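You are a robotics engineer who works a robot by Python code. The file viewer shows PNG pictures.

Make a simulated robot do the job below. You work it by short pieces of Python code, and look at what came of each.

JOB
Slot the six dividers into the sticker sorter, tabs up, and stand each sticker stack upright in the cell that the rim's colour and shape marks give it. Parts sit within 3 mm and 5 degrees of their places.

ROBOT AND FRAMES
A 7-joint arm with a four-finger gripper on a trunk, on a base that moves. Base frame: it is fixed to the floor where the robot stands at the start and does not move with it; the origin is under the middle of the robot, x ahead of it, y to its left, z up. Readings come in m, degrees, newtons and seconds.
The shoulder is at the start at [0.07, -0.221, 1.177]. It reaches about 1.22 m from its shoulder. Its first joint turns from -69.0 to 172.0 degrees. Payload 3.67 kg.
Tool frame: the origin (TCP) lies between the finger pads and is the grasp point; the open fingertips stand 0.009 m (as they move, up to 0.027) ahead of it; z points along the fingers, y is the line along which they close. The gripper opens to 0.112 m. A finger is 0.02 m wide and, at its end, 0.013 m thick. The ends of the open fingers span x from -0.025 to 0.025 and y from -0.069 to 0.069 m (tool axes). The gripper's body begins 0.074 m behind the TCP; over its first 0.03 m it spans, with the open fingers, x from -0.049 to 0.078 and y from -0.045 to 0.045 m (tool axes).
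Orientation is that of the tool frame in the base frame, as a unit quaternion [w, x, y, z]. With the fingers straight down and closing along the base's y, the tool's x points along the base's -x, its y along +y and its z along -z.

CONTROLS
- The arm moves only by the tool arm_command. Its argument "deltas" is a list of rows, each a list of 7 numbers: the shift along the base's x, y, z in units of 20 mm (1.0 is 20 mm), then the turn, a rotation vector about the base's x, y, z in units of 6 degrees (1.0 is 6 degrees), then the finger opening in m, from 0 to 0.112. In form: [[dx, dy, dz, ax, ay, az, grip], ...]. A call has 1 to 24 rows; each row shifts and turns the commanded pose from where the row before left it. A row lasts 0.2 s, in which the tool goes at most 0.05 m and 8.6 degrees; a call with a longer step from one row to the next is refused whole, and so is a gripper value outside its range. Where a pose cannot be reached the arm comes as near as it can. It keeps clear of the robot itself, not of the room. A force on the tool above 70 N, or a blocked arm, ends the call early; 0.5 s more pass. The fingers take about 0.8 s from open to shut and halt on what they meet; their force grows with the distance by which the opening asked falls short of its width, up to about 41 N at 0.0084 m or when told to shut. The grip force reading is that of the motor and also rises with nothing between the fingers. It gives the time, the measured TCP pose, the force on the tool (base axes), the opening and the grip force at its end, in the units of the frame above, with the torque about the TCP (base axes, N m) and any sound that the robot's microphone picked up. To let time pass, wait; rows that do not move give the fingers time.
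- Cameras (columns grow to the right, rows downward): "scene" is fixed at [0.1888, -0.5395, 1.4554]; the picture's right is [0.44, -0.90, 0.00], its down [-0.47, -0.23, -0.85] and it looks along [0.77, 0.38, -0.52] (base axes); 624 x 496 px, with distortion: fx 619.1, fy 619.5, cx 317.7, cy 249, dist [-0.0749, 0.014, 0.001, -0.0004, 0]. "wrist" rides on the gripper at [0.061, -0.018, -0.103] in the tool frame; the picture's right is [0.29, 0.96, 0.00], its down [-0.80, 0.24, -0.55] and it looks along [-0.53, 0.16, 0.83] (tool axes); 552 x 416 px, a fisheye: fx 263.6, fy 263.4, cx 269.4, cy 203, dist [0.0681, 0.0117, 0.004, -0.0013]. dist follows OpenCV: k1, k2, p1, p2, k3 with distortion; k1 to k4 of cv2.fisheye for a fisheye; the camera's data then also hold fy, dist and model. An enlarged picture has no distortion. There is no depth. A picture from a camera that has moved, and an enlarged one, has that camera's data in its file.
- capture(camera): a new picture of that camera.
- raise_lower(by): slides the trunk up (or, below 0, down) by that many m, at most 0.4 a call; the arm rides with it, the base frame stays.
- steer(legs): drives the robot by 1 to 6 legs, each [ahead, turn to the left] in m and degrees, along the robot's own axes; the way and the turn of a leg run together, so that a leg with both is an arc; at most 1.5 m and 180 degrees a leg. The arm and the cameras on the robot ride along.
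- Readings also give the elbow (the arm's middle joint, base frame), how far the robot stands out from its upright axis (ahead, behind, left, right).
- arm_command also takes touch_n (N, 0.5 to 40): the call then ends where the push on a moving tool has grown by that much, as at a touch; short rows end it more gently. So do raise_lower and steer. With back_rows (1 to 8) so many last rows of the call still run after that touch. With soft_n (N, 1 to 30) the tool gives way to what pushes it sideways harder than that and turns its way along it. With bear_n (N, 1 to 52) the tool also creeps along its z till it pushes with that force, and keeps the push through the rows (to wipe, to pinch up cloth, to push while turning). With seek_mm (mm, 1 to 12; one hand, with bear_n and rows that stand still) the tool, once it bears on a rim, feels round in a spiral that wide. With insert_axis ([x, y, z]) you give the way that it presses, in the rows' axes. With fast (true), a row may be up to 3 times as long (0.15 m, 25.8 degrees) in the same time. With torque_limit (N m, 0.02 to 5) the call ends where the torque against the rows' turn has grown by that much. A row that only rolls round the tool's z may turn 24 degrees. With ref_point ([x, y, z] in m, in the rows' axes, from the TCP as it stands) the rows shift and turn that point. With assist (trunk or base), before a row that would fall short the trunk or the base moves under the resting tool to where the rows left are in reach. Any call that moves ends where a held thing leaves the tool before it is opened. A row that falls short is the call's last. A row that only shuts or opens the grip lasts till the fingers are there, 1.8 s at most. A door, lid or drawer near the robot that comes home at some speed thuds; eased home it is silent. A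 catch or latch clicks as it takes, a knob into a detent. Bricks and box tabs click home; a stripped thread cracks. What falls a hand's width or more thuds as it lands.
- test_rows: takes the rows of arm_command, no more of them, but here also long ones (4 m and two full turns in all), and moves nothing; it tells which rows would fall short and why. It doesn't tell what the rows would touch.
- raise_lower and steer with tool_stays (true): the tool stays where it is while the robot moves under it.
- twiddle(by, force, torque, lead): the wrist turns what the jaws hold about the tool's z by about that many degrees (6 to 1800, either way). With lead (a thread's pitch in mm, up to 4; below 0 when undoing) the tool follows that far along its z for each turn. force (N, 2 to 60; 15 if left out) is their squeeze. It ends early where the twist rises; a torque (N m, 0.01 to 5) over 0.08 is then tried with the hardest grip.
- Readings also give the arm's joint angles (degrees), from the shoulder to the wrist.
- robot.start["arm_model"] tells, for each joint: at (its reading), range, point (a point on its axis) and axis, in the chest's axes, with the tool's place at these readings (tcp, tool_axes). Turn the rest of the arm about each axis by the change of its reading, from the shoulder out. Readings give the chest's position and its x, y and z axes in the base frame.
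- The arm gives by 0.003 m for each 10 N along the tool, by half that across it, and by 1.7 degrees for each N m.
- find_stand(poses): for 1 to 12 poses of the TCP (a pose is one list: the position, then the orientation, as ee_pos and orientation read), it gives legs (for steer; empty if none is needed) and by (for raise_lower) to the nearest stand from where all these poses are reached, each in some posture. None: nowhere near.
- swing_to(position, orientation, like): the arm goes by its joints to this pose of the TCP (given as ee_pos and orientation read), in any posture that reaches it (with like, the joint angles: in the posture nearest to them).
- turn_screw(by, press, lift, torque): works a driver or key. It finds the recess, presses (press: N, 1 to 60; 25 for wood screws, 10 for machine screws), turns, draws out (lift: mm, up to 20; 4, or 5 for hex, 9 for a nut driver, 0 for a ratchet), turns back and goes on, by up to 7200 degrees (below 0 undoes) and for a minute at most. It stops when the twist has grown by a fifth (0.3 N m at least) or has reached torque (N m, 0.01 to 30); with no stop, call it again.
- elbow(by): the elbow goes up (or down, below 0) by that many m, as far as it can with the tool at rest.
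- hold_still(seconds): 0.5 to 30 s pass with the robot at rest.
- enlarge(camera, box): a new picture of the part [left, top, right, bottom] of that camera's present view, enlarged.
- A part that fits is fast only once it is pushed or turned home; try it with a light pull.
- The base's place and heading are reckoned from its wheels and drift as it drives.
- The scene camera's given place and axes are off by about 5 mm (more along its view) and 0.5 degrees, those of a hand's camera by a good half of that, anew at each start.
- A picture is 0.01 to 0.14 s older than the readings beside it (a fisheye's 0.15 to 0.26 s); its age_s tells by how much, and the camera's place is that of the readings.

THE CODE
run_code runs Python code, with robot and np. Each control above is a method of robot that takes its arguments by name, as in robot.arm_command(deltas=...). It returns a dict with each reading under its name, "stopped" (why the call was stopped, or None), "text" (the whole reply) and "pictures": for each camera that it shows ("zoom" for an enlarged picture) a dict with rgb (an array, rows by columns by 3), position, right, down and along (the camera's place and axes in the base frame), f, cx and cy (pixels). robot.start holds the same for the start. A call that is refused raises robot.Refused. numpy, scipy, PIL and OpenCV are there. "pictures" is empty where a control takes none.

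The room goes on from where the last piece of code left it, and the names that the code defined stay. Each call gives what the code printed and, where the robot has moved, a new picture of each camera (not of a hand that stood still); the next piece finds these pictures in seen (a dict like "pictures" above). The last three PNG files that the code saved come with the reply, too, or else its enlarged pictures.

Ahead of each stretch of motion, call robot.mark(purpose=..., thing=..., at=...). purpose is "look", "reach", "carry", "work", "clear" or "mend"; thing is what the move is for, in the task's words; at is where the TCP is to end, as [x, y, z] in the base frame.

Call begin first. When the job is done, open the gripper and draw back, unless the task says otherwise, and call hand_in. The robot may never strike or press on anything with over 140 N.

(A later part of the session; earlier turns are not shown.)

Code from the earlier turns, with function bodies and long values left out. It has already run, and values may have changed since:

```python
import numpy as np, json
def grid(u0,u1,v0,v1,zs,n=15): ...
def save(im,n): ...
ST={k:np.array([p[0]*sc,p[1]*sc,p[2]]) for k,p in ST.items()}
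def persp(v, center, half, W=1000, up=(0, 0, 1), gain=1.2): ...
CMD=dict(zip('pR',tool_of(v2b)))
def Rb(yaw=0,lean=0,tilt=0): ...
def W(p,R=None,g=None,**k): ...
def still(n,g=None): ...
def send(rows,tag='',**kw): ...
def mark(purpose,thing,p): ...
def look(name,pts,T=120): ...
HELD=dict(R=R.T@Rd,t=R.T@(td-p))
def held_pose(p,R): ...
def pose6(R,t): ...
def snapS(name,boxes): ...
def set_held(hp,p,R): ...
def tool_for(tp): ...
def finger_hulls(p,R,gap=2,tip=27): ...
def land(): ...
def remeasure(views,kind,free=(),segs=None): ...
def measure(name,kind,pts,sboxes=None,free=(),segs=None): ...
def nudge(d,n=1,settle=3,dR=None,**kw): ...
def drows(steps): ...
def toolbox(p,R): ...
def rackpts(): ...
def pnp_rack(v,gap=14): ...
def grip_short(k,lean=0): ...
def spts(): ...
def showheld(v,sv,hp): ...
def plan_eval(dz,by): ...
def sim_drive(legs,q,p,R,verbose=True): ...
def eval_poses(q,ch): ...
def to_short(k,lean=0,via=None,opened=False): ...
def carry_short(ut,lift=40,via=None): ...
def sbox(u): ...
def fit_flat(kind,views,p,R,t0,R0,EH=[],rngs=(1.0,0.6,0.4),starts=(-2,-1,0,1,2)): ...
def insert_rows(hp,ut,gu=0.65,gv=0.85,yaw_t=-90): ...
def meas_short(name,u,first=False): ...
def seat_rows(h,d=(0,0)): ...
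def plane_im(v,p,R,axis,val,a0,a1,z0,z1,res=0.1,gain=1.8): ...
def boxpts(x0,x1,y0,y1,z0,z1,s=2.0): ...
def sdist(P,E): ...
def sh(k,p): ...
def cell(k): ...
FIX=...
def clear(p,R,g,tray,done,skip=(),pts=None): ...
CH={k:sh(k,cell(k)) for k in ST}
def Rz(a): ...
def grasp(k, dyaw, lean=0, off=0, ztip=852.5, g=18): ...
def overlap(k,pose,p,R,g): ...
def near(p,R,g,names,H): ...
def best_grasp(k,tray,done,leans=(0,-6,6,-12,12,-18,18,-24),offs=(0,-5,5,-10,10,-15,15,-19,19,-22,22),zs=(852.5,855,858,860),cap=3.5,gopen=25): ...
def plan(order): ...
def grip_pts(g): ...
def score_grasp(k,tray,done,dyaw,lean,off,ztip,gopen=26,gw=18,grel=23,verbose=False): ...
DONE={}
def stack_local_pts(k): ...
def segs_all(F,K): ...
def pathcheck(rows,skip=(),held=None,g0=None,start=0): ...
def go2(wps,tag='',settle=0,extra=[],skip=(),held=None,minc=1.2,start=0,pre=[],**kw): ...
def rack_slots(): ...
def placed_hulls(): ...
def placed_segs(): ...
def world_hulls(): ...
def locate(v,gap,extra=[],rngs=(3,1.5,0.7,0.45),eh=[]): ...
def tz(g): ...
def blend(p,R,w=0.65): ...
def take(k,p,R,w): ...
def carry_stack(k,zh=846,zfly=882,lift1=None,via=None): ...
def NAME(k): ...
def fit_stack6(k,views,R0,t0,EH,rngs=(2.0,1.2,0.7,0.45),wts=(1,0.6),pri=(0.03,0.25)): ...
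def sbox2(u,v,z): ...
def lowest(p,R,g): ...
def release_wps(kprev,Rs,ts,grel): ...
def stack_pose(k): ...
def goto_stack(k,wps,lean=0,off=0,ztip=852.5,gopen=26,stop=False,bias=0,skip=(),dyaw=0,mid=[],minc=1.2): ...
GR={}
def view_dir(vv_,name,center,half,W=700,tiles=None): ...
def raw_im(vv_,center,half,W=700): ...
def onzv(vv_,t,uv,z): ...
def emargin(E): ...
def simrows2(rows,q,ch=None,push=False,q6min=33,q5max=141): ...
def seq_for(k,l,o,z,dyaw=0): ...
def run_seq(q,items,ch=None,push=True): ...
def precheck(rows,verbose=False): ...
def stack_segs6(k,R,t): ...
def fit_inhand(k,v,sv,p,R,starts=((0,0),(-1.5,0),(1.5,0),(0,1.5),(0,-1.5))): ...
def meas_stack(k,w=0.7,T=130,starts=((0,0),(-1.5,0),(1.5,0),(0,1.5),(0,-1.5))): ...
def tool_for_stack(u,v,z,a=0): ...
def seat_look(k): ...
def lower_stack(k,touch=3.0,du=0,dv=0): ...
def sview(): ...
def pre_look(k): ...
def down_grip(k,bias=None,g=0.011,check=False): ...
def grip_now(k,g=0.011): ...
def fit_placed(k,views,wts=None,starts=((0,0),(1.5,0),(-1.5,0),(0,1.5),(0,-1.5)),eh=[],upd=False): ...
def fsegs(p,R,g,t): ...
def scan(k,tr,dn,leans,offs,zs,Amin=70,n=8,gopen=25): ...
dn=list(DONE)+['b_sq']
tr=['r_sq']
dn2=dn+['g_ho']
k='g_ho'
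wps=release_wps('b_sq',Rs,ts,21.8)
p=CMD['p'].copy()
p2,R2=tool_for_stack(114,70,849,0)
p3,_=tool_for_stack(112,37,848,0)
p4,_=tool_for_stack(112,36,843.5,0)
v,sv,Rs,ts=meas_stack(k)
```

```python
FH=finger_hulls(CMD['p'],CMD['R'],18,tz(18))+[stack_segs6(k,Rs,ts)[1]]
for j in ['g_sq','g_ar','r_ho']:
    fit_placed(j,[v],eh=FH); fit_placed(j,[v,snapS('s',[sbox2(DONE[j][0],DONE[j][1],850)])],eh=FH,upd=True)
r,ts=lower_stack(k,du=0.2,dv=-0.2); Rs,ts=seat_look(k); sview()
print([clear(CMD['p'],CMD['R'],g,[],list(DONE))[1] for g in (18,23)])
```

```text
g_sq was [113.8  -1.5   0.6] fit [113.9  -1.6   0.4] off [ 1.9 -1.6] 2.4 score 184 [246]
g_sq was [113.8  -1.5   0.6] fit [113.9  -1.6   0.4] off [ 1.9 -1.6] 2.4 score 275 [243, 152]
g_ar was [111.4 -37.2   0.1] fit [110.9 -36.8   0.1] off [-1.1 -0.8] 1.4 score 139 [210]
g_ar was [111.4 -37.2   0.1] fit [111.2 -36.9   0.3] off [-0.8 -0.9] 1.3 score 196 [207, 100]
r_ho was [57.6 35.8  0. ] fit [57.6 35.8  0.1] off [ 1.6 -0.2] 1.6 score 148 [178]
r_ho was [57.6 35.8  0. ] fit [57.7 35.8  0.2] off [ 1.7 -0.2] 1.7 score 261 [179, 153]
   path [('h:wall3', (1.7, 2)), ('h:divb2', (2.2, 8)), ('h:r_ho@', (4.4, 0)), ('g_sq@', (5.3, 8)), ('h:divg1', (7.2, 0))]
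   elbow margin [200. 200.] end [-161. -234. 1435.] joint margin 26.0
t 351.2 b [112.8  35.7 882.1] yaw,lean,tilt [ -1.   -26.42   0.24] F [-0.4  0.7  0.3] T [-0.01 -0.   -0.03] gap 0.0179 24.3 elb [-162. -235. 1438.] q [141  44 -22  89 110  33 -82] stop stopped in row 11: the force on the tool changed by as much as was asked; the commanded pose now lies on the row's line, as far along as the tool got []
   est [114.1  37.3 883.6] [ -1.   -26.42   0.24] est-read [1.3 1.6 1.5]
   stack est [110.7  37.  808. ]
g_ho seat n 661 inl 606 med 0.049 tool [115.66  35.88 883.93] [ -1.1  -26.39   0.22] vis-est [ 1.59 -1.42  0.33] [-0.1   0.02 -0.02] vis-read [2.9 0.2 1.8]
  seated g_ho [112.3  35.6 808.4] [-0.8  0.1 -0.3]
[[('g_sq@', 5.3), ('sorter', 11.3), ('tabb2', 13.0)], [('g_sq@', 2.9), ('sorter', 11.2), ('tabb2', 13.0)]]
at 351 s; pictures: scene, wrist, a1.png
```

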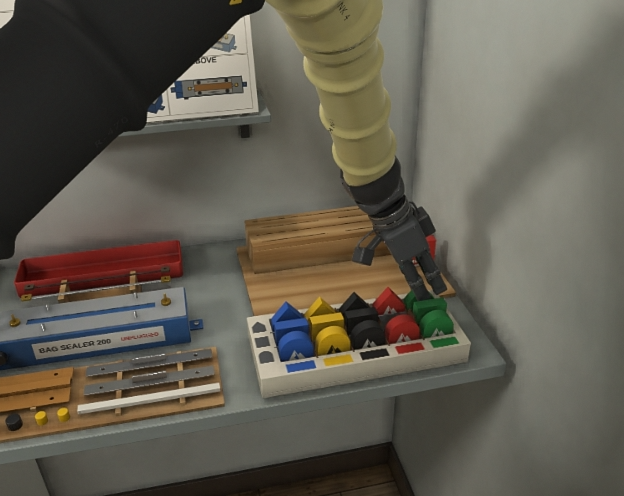

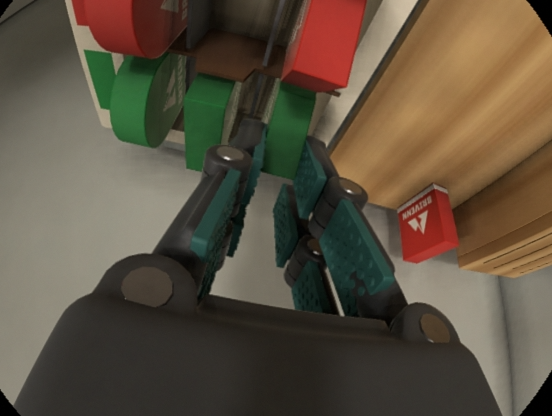

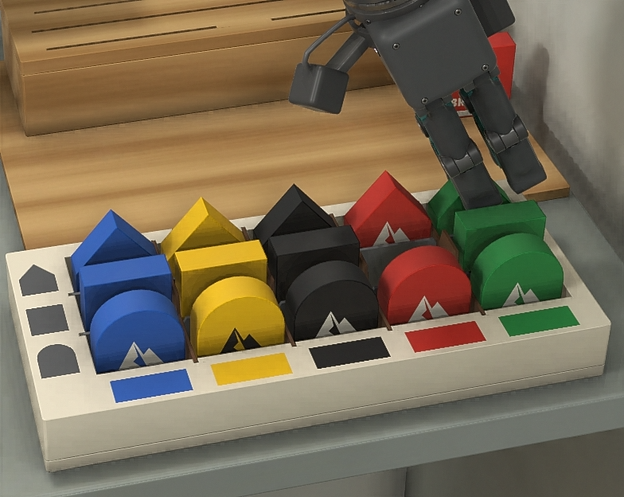

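```python
DONE_tmp=dict(DONE); CH['g_ho']=sh('g_ho',[ts[0],ts[1],-0.3])
for j in DONE: CH[j]=sh(j,DONE[j])
dn=list(DONE)+['g_ho']
for l,o,z in [(-18,0,857),(-18,2,857),(-18,2,858.5),(-16,0,858),(-14,0,858),(-16,2,858),(-20,3,858.5)]:
    score_grasp('r_sq',list(ST),dn,0,l,o,z,26,grel=22,verbose=True)
```

```text
r_sq dyaw 0 lean -18 off 0 ztip 857 open 26 area 275 pick [('wallR', 9.5), ('rack', 17.3), ('shelf', 132.4)] place [('r_ar@', 1.9), ('k_sq@', 2.3), ('r_ho@', 2.5)]
r_sq dyaw 0 lean -18 off 2 ztip 857 open 26 area 291 pick [('wallR', 7.5), ('rack', 17.4), ('shelf', 134.4)] place [('r_ar@', 1.9), ('r_ho@', 2.4), ('k_sq@', 3.7)]
r_sq dyaw 0 lean -18 off 2 ztip 858.5 open 26 area 237 pick [('wallR', 7.5), ('rack', 17.5), ('shelf', 134.4)] place [('r_ar@', 1.9), ('r_ho@', 2.5), ('k_sq@', 3.8)]
r_sq dyaw 0 lean -16 off 0 ztip 858 open 26 area 239 pick [('wallR', 7.8), ('rack', 17.4), ('wallB', 135.6)] place [('r_ar@', 1.9), ('r_ho@', 2.5), ('k_sq@', 2.7)]
r_sq dyaw 0 lean -14 off 0 ztip 858 open 26 area 240 pick [('wallR', 3.9), ('rack', 17.5), ('wallB', 136.0)] place [('r_ar@', 1.9), ('r_ho@', 2.5), ('tabb4', 2.8)]
r_sq dyaw 0 lean -16 off 2 ztip 858 open 26 area 252 pick [('wallR', 5.8), ('rack', 17.5), ('wallB', 135.7)] place [('r_ar@', 1.9), ('r_ho@', 2.5), ('k_sq@', 4.3)]
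r_sq dyaw 0 lean -20 off 3 ztip 858.5 open 26 area 248 pick [('wallR', 6.8), ('rack', 17.4), ('shelf', 130.4)] place [('r_ar@', 1.9), ('r_ho@', 2.5), ('k_sq@', 4.4)]
at 351 s; pictures: none, as the robot has not moved
```

```python
k='r_sq'
wps=release_wps('g_ho',Rs,ts,22.5)
r=goto_stack(k,wps,lean=-18,off=1,ztip=858,gopen=28,stop=True,bias=0)
v=pre_look(k)
print(GR['p'],CMD['p'])
```

```text
t 351.8 b [112.7  33.8 883.3] yaw,lean,tilt [ -1.11 -26.41   0.21] F [-0.1 -0.1  0.6] T [ 0.    0.04 -0.03] gap 0.0216 0.1 elb [-164. -236. 1437.] q [141  45 -22  89 110  33 -82] stop None ['mean force: [-0.31, -0.31, 0.02]']
   est [115.5  36.  883.9] [ -1.09 -26.39   0.22] est-read [2.8 2.2 0.6]
   path [('g_ho@', (3.2, 2)), ('wallR', (8.5, 8)), ('g_sq@', (11.4, 2)), ('r_sq', (12.0, 8)), ('rack', (16.9, 8))]
   elbow margin [187. 187.] end [-142. -176. 1319.] joint margin 25.0
t 355.4 b [169.1 188.4 904.5] yaw,lean,tilt [ -2.68 -18.12  -0.31] F [-0.5 -0.5  0.1] T [-0.02 -0.02  0.  ] gap 0.0277 0.0 elb [-142. -178. 1316.] q [ 120   49    5   53  129   54 -107] stop None ['mean force: [0.05, -0.06, -0.12]']
   est [167.4 189.6 908.7] [ -2.6 -18.   -0. ] est-read [-1.7  1.3  4.2]
r_sq pre n 494 inl 461 med 0.084 tool [167.44 190.88 908.09] [ -2.59 -18.16   0.16] vis-est [ 0.02  1.24 -0.61] [ 0.   -0.16  0.16] vis-read [-1.7  2.5  3.6]
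[167.4152 189.6427 882.8226] [167.4304 190.5104 908.2778]
at 355 s; pictures: scene, wrist, a1.png
```

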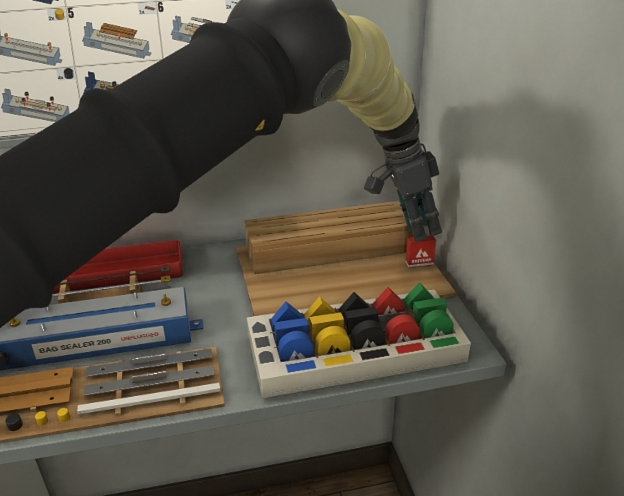

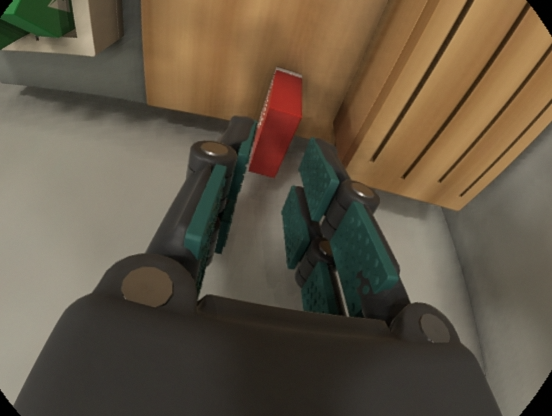

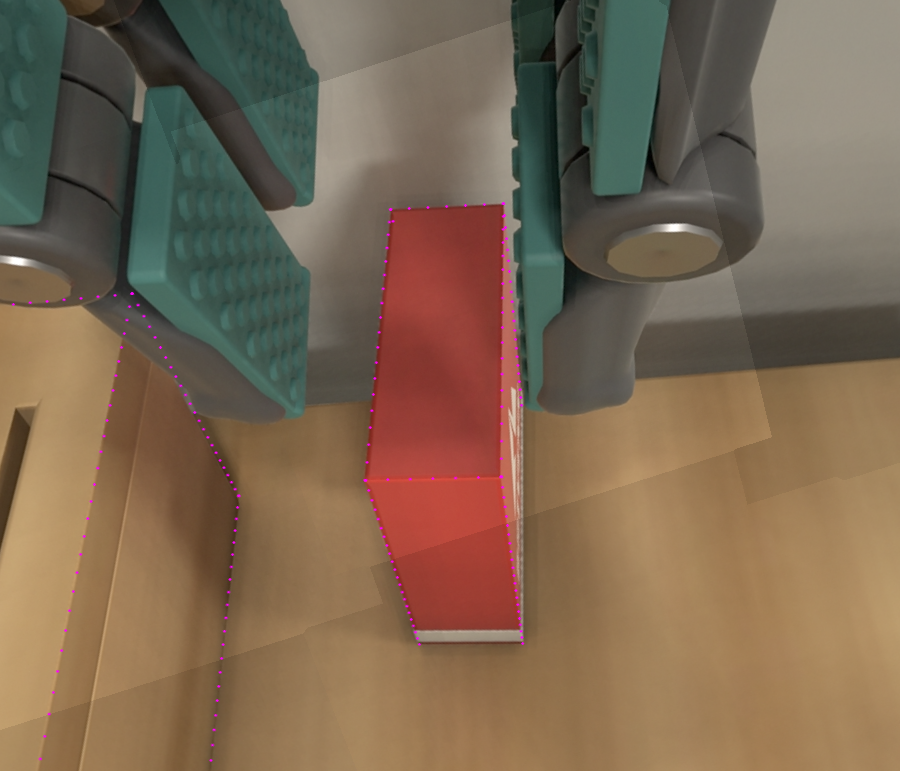

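```python
down_grip(k)
p=CMD['p'].copy()
r=carry_stack(k, zh=855, zfly=882, via=[W(p+[-25,-35,76],step=0.025,rad=0.015)])
v,sv,Rs,ts=meas_stack(k)
```

```text
path [('wallR', (8.4, 0)), ('rack', (16.3, 0)), ('sorter', (82.3, 5)), ('g_ho@', (94.0, 5)), ('r_ho@', (95.9, 3))]
   elbow margin [216. 216.] end [-137. -171. 1302.] joint margin 34.0
t 358.1 b [167.5 186.2 882.4] yaw,lean,tilt [ -2.75 -17.95  -0.37] F [ 0.  -0.1  0.2] T [ 0.    0.   -0.02] gap 0.0277 0.0 elb [-141. -173. 1308.] q [ 118   50    6   54  129   53 -106] stop None []
   est [167.4 189.6 882.8] [ -2.6 -18.   -0. ] est-read [-0.1  3.4  0.4]
t 358.9 b [166.8 186.2 882.8] yaw,lean,tilt [ -2.74 -17.85  -0.32] F [-1.  -0.5  0.4] T [ 0.   -0.04  0.01] gap 0.0179 28.7 elb [-141. -175. 1310.] q [ 118   50    6   54  129   53 -106] stop None ['mean force: [-0.08, -0.24, 0.12]']
   est [167.4 189.6 882.8] [ -2.6 -18.   -0. ] est-read [0.6 3.5 0. ]
   path [('h:tabb2', (5.2, 11)), ('h:tabb4', (5.2, 11)), ('h:k_sq@', (6.0, 10)), ('h:r_ho@', (7.8, 8)), ('h:g_sq@', (7.8, 10))]
   elbow margin [149. 149.] end [-138. -328. 1477.] joint margin 11.0
t 362.0 b [ 48.5  -4.2 930.6] yaw,lean,tilt [ -0.06 -17.86  -0.42] F [ 0.3  0.  -0.4] T [-0.01 -0.   -0.03] gap 0.0179 29.2 elb [-148. -324. 1477.] q [156  47 -26  99 112  39 -87] stop None ['mean force: [-0.01, 0.38, -0.31]']
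   est [ 48.9   0.  929.8] [ -0. -18.  -0.] est-read [ 0.5  4.2 -0.8]
r_sq n 1065 inl 991 med 0.069 tool [ 49.86  -3.48 931.69] [ -0.18 -17.83  -0.33] vis-est [ 0.93 -3.48  1.87] [-0.18  0.17 -0.33] vis-read [1.4 0.7 1.1]
  stack r_sq [ 55.48  -2.78 856.58] rot [ 0.68 -0.08 -0.19] x [ 1.47 -0.19 -0.25 -0.06 -0.32  0.22] score 334 [177, 233] in tool [17.6  0.3 73.2]
at 362 s; pictures: scene, wrist, a1.png
```

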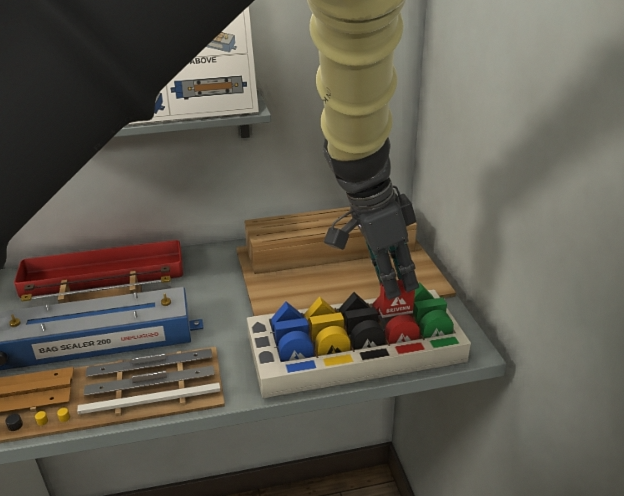

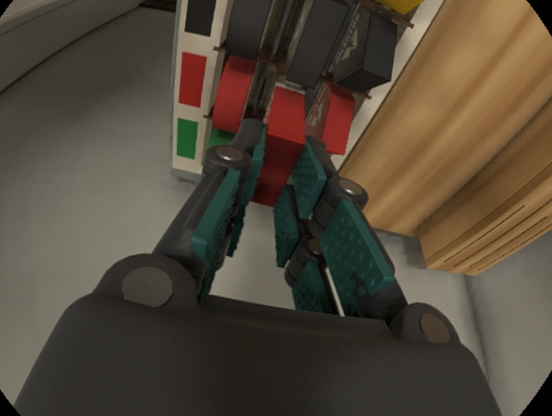

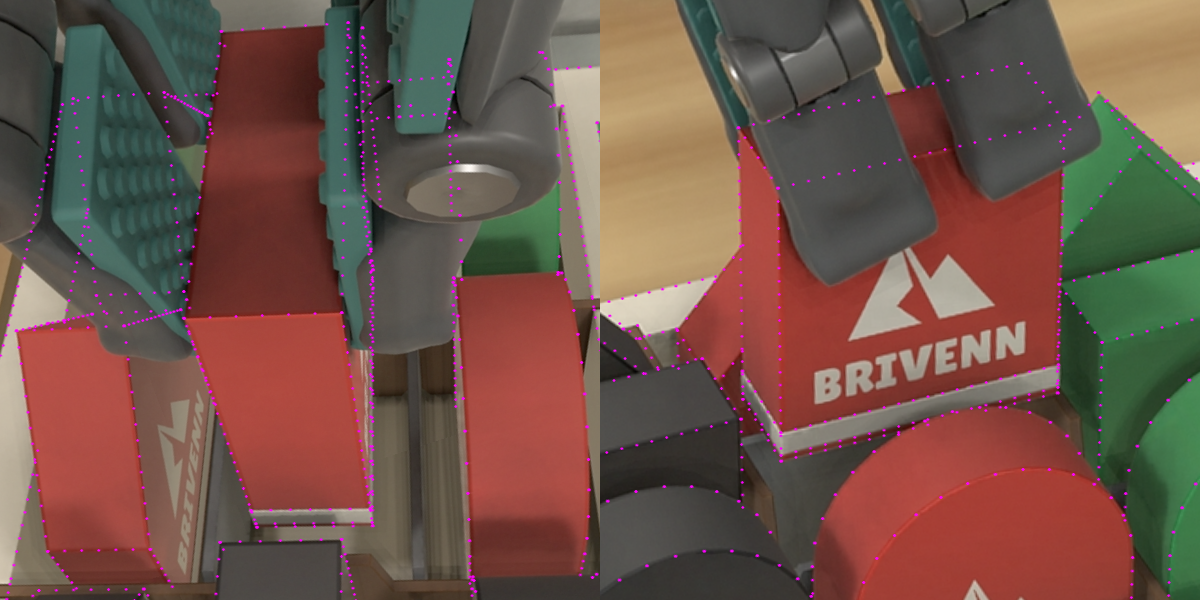

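```python
pt,Rt_=tool_for_stack(56.3,0.3,834); p=CMD['p']
r=go2([W([pt[0],pt[1],p[2]-2.5],Rt_,step=0.004),W(pt,step=0.005)],'enter',settle=3,held=k,touch_n=3.0,minc=0.8)
v,sv,Rs,ts=meas_stack(k,w=0.8)
```

```text
path [('h:tabb2', (1.7, 4)), ('h:divb2', (1.7, 4)), ('h:tabb4', (2.3, 4)), ('h:divb4', (2.3, 4)), ('h:k_sq@', (5.6, 0))]
   elbow margin [160. 160.] end [-143. -311. 1466.] joint margin 14.0
t 363.7 b [ 48.5  -1.6 907. ] yaw,lean,tilt [  0.31 -17.72  -0.42] F [ 0.4 -0.1 -1.5] T [-0.01 -0.01 -0.01] gap 0.0179 28.4 elb [-143. -315. 1464.] q [154  48 -24  99 111  38 -86] stop None ['mean force: [0.1, 0.23, -0.78]']
   est [ 50.8  -0.  909.1] [  0.23 -17.75  -0.  ] est-read [2.3 1.6 2.1]
r_sq n 1007 inl 905 med 0.057 tool [ 50.07  -0.05 908.93] [  0.32 -17.7   -0.19] vis-est [-0.71 -0.03 -0.19] [ 0.09  0.05 -0.19] vis-read [1.6 1.6 1.9]
  stack r_sq [ 55.67   1.16 833.54] rot [1.21 0.03 0.68] x [-0.05  0.3  -0.03  0.   -0.75 -0.19] score 153 [133, 93] in tool [17.6  0.9 73.5]
at 364 s; pictures: scene, wrist, a1.png
```

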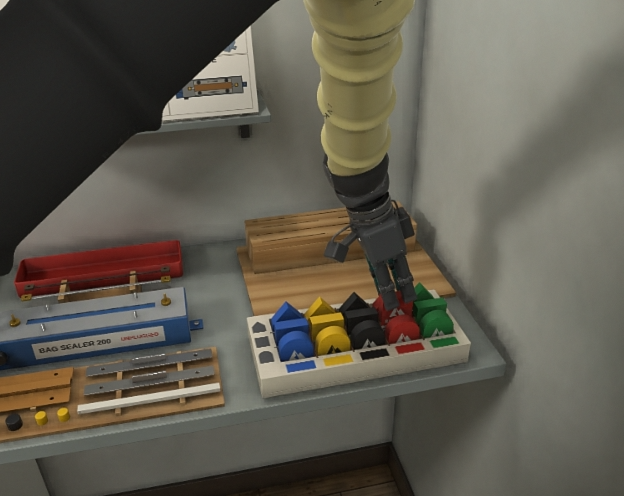

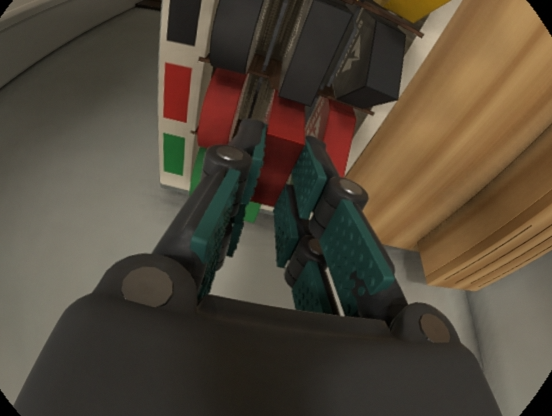

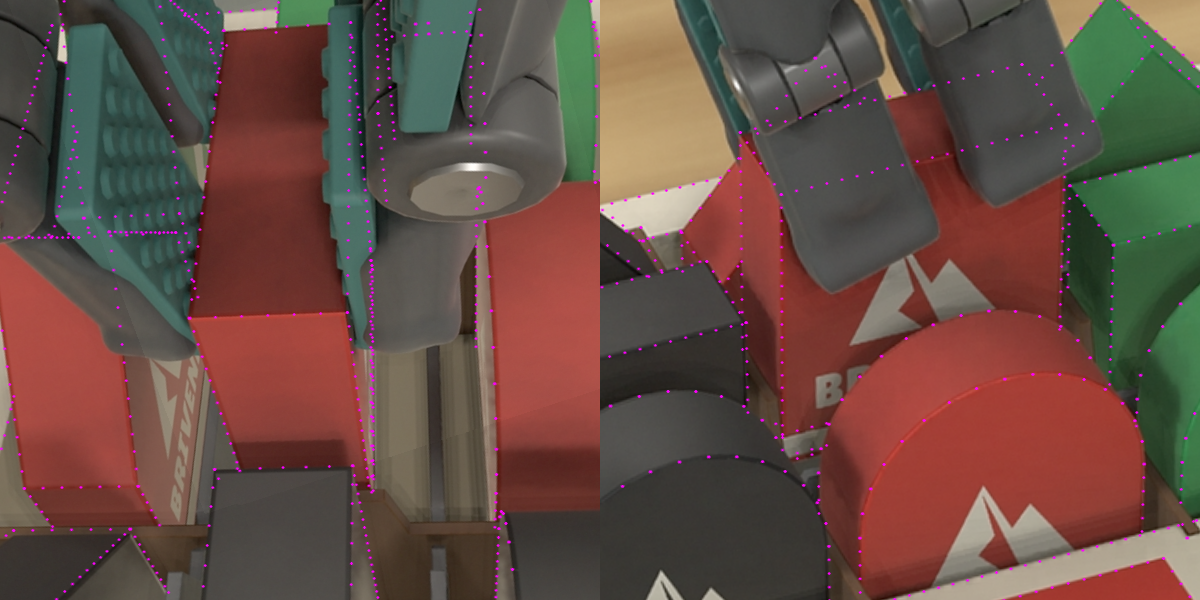

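```python
HELD['t'][1]=0.6
r,ts=lower_stack(k,du=0.5,dv=0.2); Rs,ts=seat_look(k); sview()
print([clear(CMD['p'],CMD['R'],g,[],list(DONE))[1] for g in (18,21.8)])
```

```text
path [('h:tabb2', (1.4, 0)), ('h:divb2', (1.4, 0)), ('h:tabb4', (2.0, 0)), ('h:divb4', (2.0, 0)), ('r_ar@', (3.5, 3))]
   elbow margin [159. 159.] end [-138. -298. 1451.] joint margin 17.0
t 366.4 b [ 48.8  -1.3 882.3] yaw,lean,tilt [  0.02 -17.7    0.06] F [ 0.1 -0.5 -0.2] T [-0.01 -0.01  0.  ] gap 0.0179 28.2 elb [-141. -298. 1453.] q [151  49 -24  98 110  36 -85] stop stopped in row 11: the force on the tool changed by as much as was asked; the commanded pose now lies on the row's line, as far along as the tool got []
   est [ 50.1   0.3 883.8] [  0.02 -17.7    0.06] est-read [1.3 1.6 1.5]
   stack est [ 55.7   0.8 808.4]
r_sq seat n 914 inl 867 med 0.04 tool [ 51.03  -0.16 883.44] [  0.1  -17.61   0.15] vis-est [ 0.98 -0.46 -0.36] [0.09 0.09 0.1 ] vis-read [2.3 1.1 1.1]
  seated r_sq [ 56.5   0.2 808. ] [0.9 0.1 0.4]
[[('r_ar@', 3.8), ('k_sq@', 4.6), ('r_ho@', 4.6)], [('r_ar@', 1.9), ('r_ho@', 2.7), ('k_sq@', 4.6)]]
at 366 s; pictures: scene, wrist, a1.png
```

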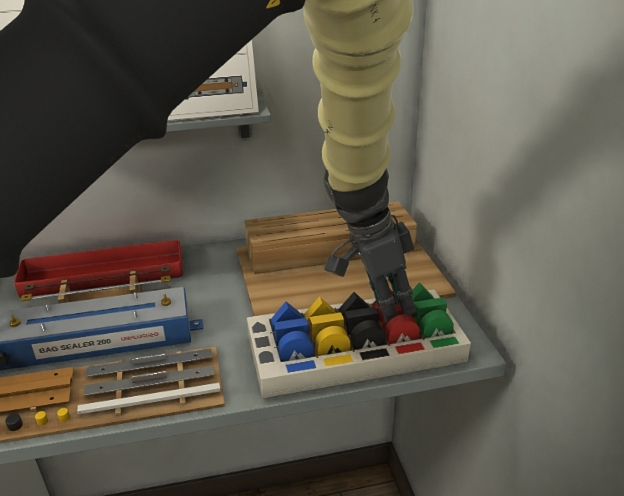

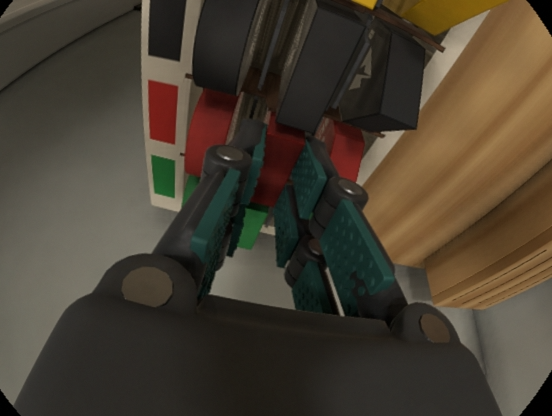

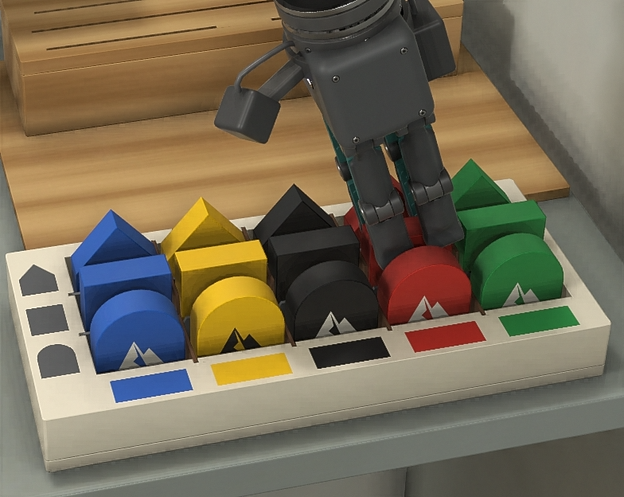

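```python
p=CMD['p'].copy()
wps=release_wps('r_sq',Rs,ts,21.8)
pe=p+[-10,15,125]
mark('clear',NAME('r_sq'),pe)
r=go2(wps+[W(pe,Rb(0,-8,0),g=70,step=0.03)],'draw back',settle=3,start=2,minc=0.8)
im=robot.enlarge(camera='scene',box=[240,255,480,405])['pictures']['zoom']['rgb']; save(im,'a1')
```

```text
t 367.3 b [ 49.6  -1.9 881.4] yaw,lean,tilt [  0.02 -17.7    0.06] F [0.1 0.1 0.4] T [0.01 0.01 0.  ] gap 0.021 0.1 elb [-139. -298. 1452.] q [151  49 -24  98 110  36 -85] stop None ['mean force: [0.27, 0.22, -0.07]']
   est [ 50.9  -0.1 883.5] [  0.1  -17.62   0.14] est-read [1.3 1.7 2.1]
   path [('r_ho@', (10.3, 2)), ('r_ar@', (14.1, 2)), ('k_sq@', (15.5, 2)), ('r_sq@', (15.5, 2)), ('k_ar@', (24.2, 2))]
   elbow margin [138. 138.] end [-128. -377. 1473.] joint margin 5.0
t 369.8 b [  39.8   13.8 1007.8] yaw,lean,tilt [ 0.4  -8.26  0.07] F [-0.5 -0.4 -0.5] T [-0.01 -0.02  0.01] gap 0.0694 0.1 elb [-128. -375. 1476.] q [ 164   51  -22   94  124   54 -100] stop None ['mean force: [-0.01, -0.12, 0.36]']
   est [  40.9   14.9 1008.5] [ 0. -8. -0.] est-read [1.1 1.1 0.7]
at 370 s; pictures: scene, wrist, a1.png
```

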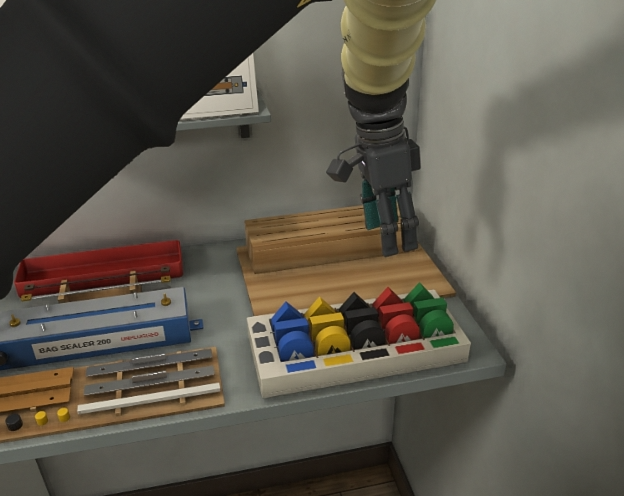

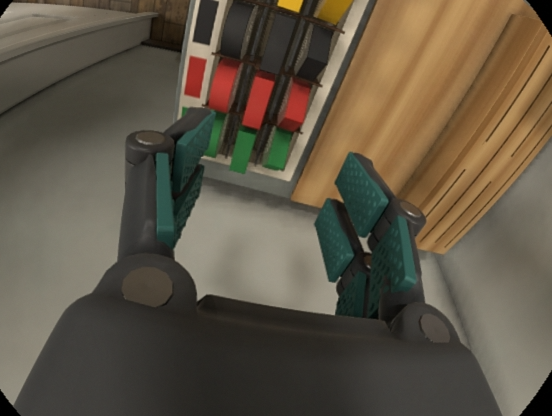

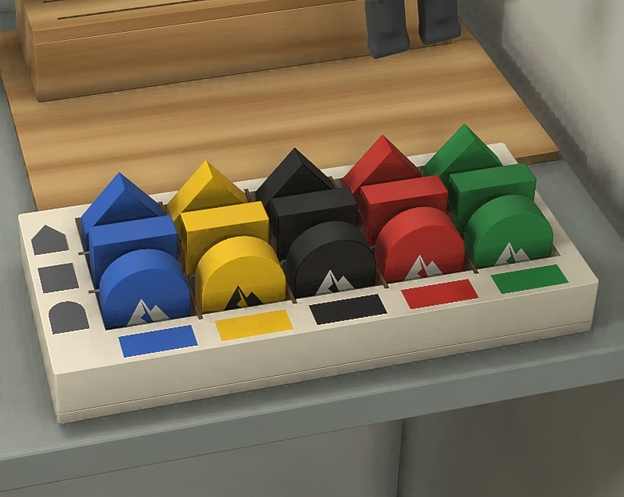

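```python
v=look('final',np.r_[grid(-160,150,-80,65,[838,870],10)],110)
p,R=locate(v,69.4,placed_segs(),rngs=(4,2,1,0.5))
FH=finger_hulls(p,R,69.4,tz(69.4))
OUT={}
for j in list(DONE):
    s_=snapS('s',[sbox2(DONE[j][0],DONE[j][1],850)])
    q1=fit_placed(j,[s_]); 
    if DONE[j][0]>-30: q1=fit_placed(j,[v,s_],eh=FH)
    OUT[j]=q1
for j in OUT: DONE[j]=OUT[j]
im,pj,_=persp(v,(50,0,850),(115,80),1100,up=np.array([0,1,0.]),gain=1.4); save(im,'a1')
sv=snapS('s',[[244,290,364,400],[356,275,476,385]])
save(np.hstack([t['rgb'] for t in sv['tiles']]),'a2')
```

```text
final n 1108 inl 1008 med 0.058 tool [  41.62   14.26 1008.92] [ 0.25 -8.24  0.15] vis-est [ 0.69 -0.62  0.44] [ 0.25 -0.24  0.15] vis-read [1.8 0.5 1.1]
y_sq was [-56.1   0.5  -0.2] fit [-56.    0.4  -0.3] off [-0.   0.4] 0.4 score 145 [155]
k_ar was [ -0.2 -35.7   0.5] fit [ -0.2 -35.4   0.1] off [-0.2  0.6] 0.6 score 91 [113]
k_ar was [ -0.2 -35.7   0.5] fit [ -0.3 -35.7   0.4] off [-0.3  0.3] 0.5 score 280 [291, 110]
b_ho was [-111.    36.5   -0.1] fit [-111.    36.7    0.2] off [1.  0.7] 1.2 score 143 [160]
k_sq was [-0.1  1.1  0.4] fit [-0.1  1.5  0.1] off [-0.1  1.5] 1.5 score 110 [131]
k_sq was [-0.1  1.1  0.4] fit [-0.3  1.5  0.8] off [-0.3  1.5] 1.5 score 205 [180, 138]
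r_ho was [57.7 35.8  0.2] fit [57.8 36.1  0.2] off [1.8 0.1] 1.8 score 130 [135]
r_ho was [57.7 35.8  0.2] fit [57.7 35.8 -0.1] off [ 1.7 -0.2] 1.7 score 355 [322, 133]
b_ar was [-112.4  -34.6   -0.2] fit [-112.4  -34.4   -0.2] off [-0.4  1.6] 1.6 score 94 [121]
y_ho was [-57.   35.9  -0.7] fit [-56.9  36.   -0.5] off [-0.9  0. ] 0.9 score 126 [141]
g_sq was [113.9  -1.6   0.4] fit [114.   -1.3   0.5] off [ 2.  -1.3] 2.4 score 112 [148]
g_sq was [113.9  -1.6   0.4] fit [113.9  -1.5   0.5] off [ 1.9 -1.5] 2.4 score 225 [129, 148]
r_ar was [ 55.2 -35.3   0.3] fit [ 55.4 -35.2   0.3] off [-0.6  0.8] 1.0 score 85 [106]
r_ar was [ 55.2 -35.3   0.3] fit [ 55.3 -35.3   0.4] off [-0.7  0.7] 0.9 score 224 [182, 107]
g_ar was [111.2 -36.9   0.3] fit [111.3 -36.7   0.4] off [-0.7 -0.7] 1.0 score 79 [102]
g_ar was [111.2 -36.9   0.3] fit [111.2 -36.9   0.1] off [-0.8 -0.9] 1.2 score 153 [113, 103]
k_ho was [ 0.8 36.   0.1] fit [ 0.1 35.9  0.5] off [ 0.1 -0.1] 0.1 score 100 [126]
k_ho was [ 0.8 36.   0.1] fit [ 0.1 35.6  0.3] off [ 0.1 -0.4] 0.4 score 346 [345, 116]
y_ar was [-55.5 -36.6  -0.2] fit [-55.7 -36.2  -0.2] off [ 0.3 -0.2] 0.4 score 95 [121]
b_sq was [-111.8    0.6    0.1] fit [-111.9    0.3    0. ] off [0.1 0.3] 0.4 score 158 [166]
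g_ho was [112.3  35.6  -0.3] fit [112.   35.3  -0.8] off [ 0.  -0.7] 0.7 score 116 [134]
g_ho was [112.3  35.6  -0.3] fit [112.   35.   -1.2] off [ 0. -1.] 1.0 score 308 [256, 132]
r_sq was [56.5  0.2  0.4] fit [56.8 -0.1  0.1] off [ 0.8 -0.1] 0.8 score 131 [148]
r_sq was [56.5  0.2  0.4] fit [56.8 -0.3  0.2] off [ 0.8 -0.3] 0.8 score 242 [140, 148]
at 370 s; pictures: a1.png, a2.png
```

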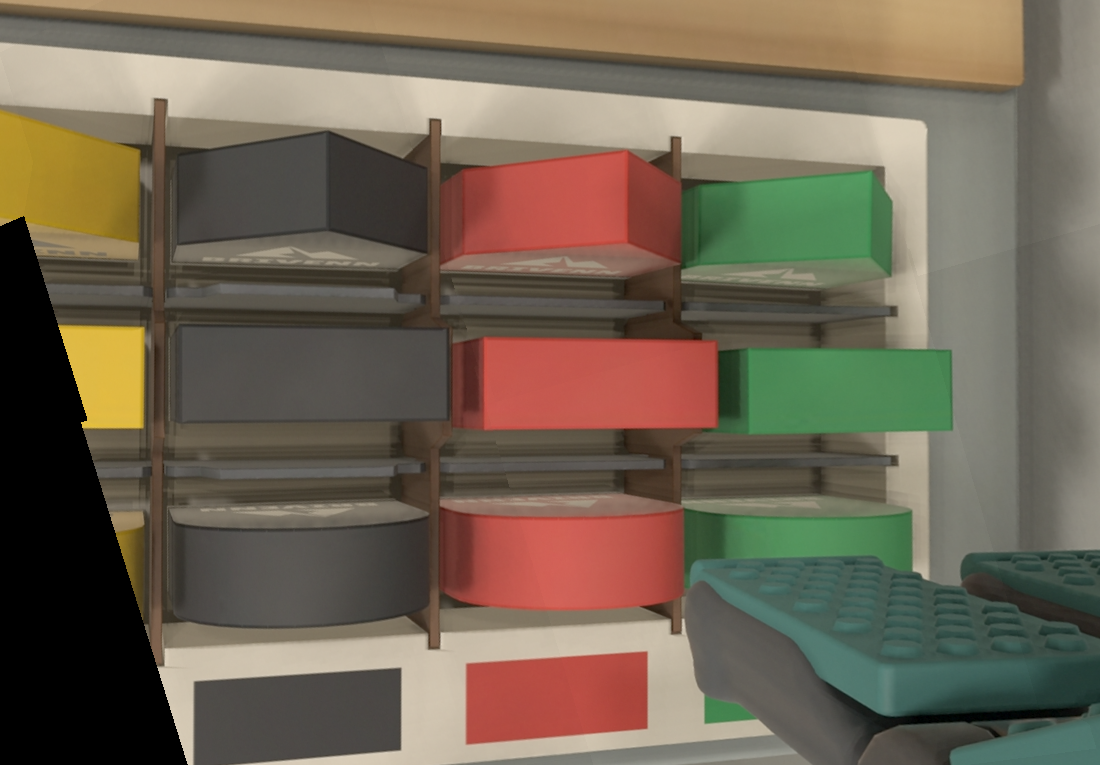

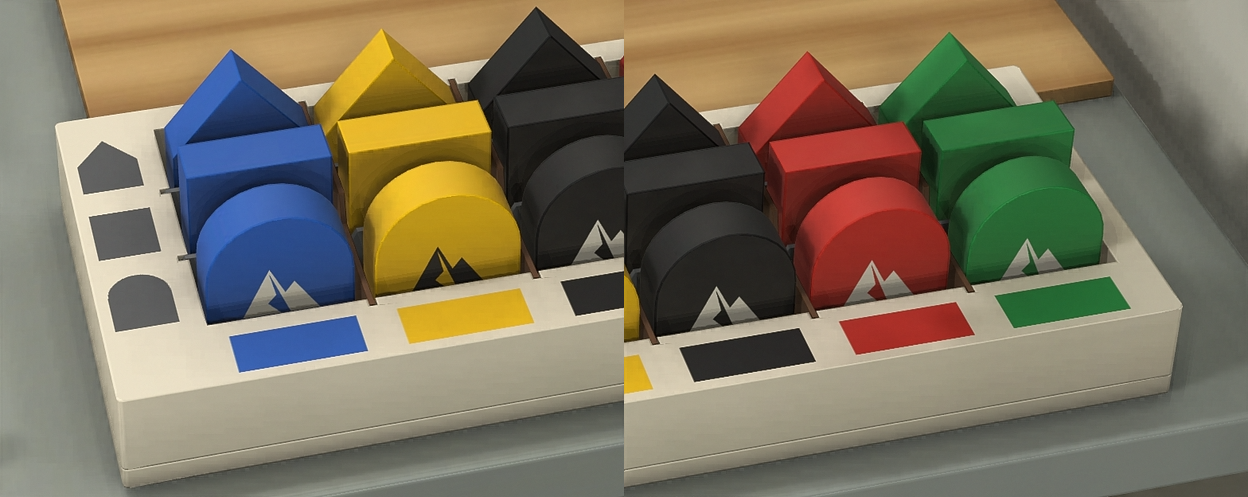

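Request:
hand_in()

```text
Handed in.
```

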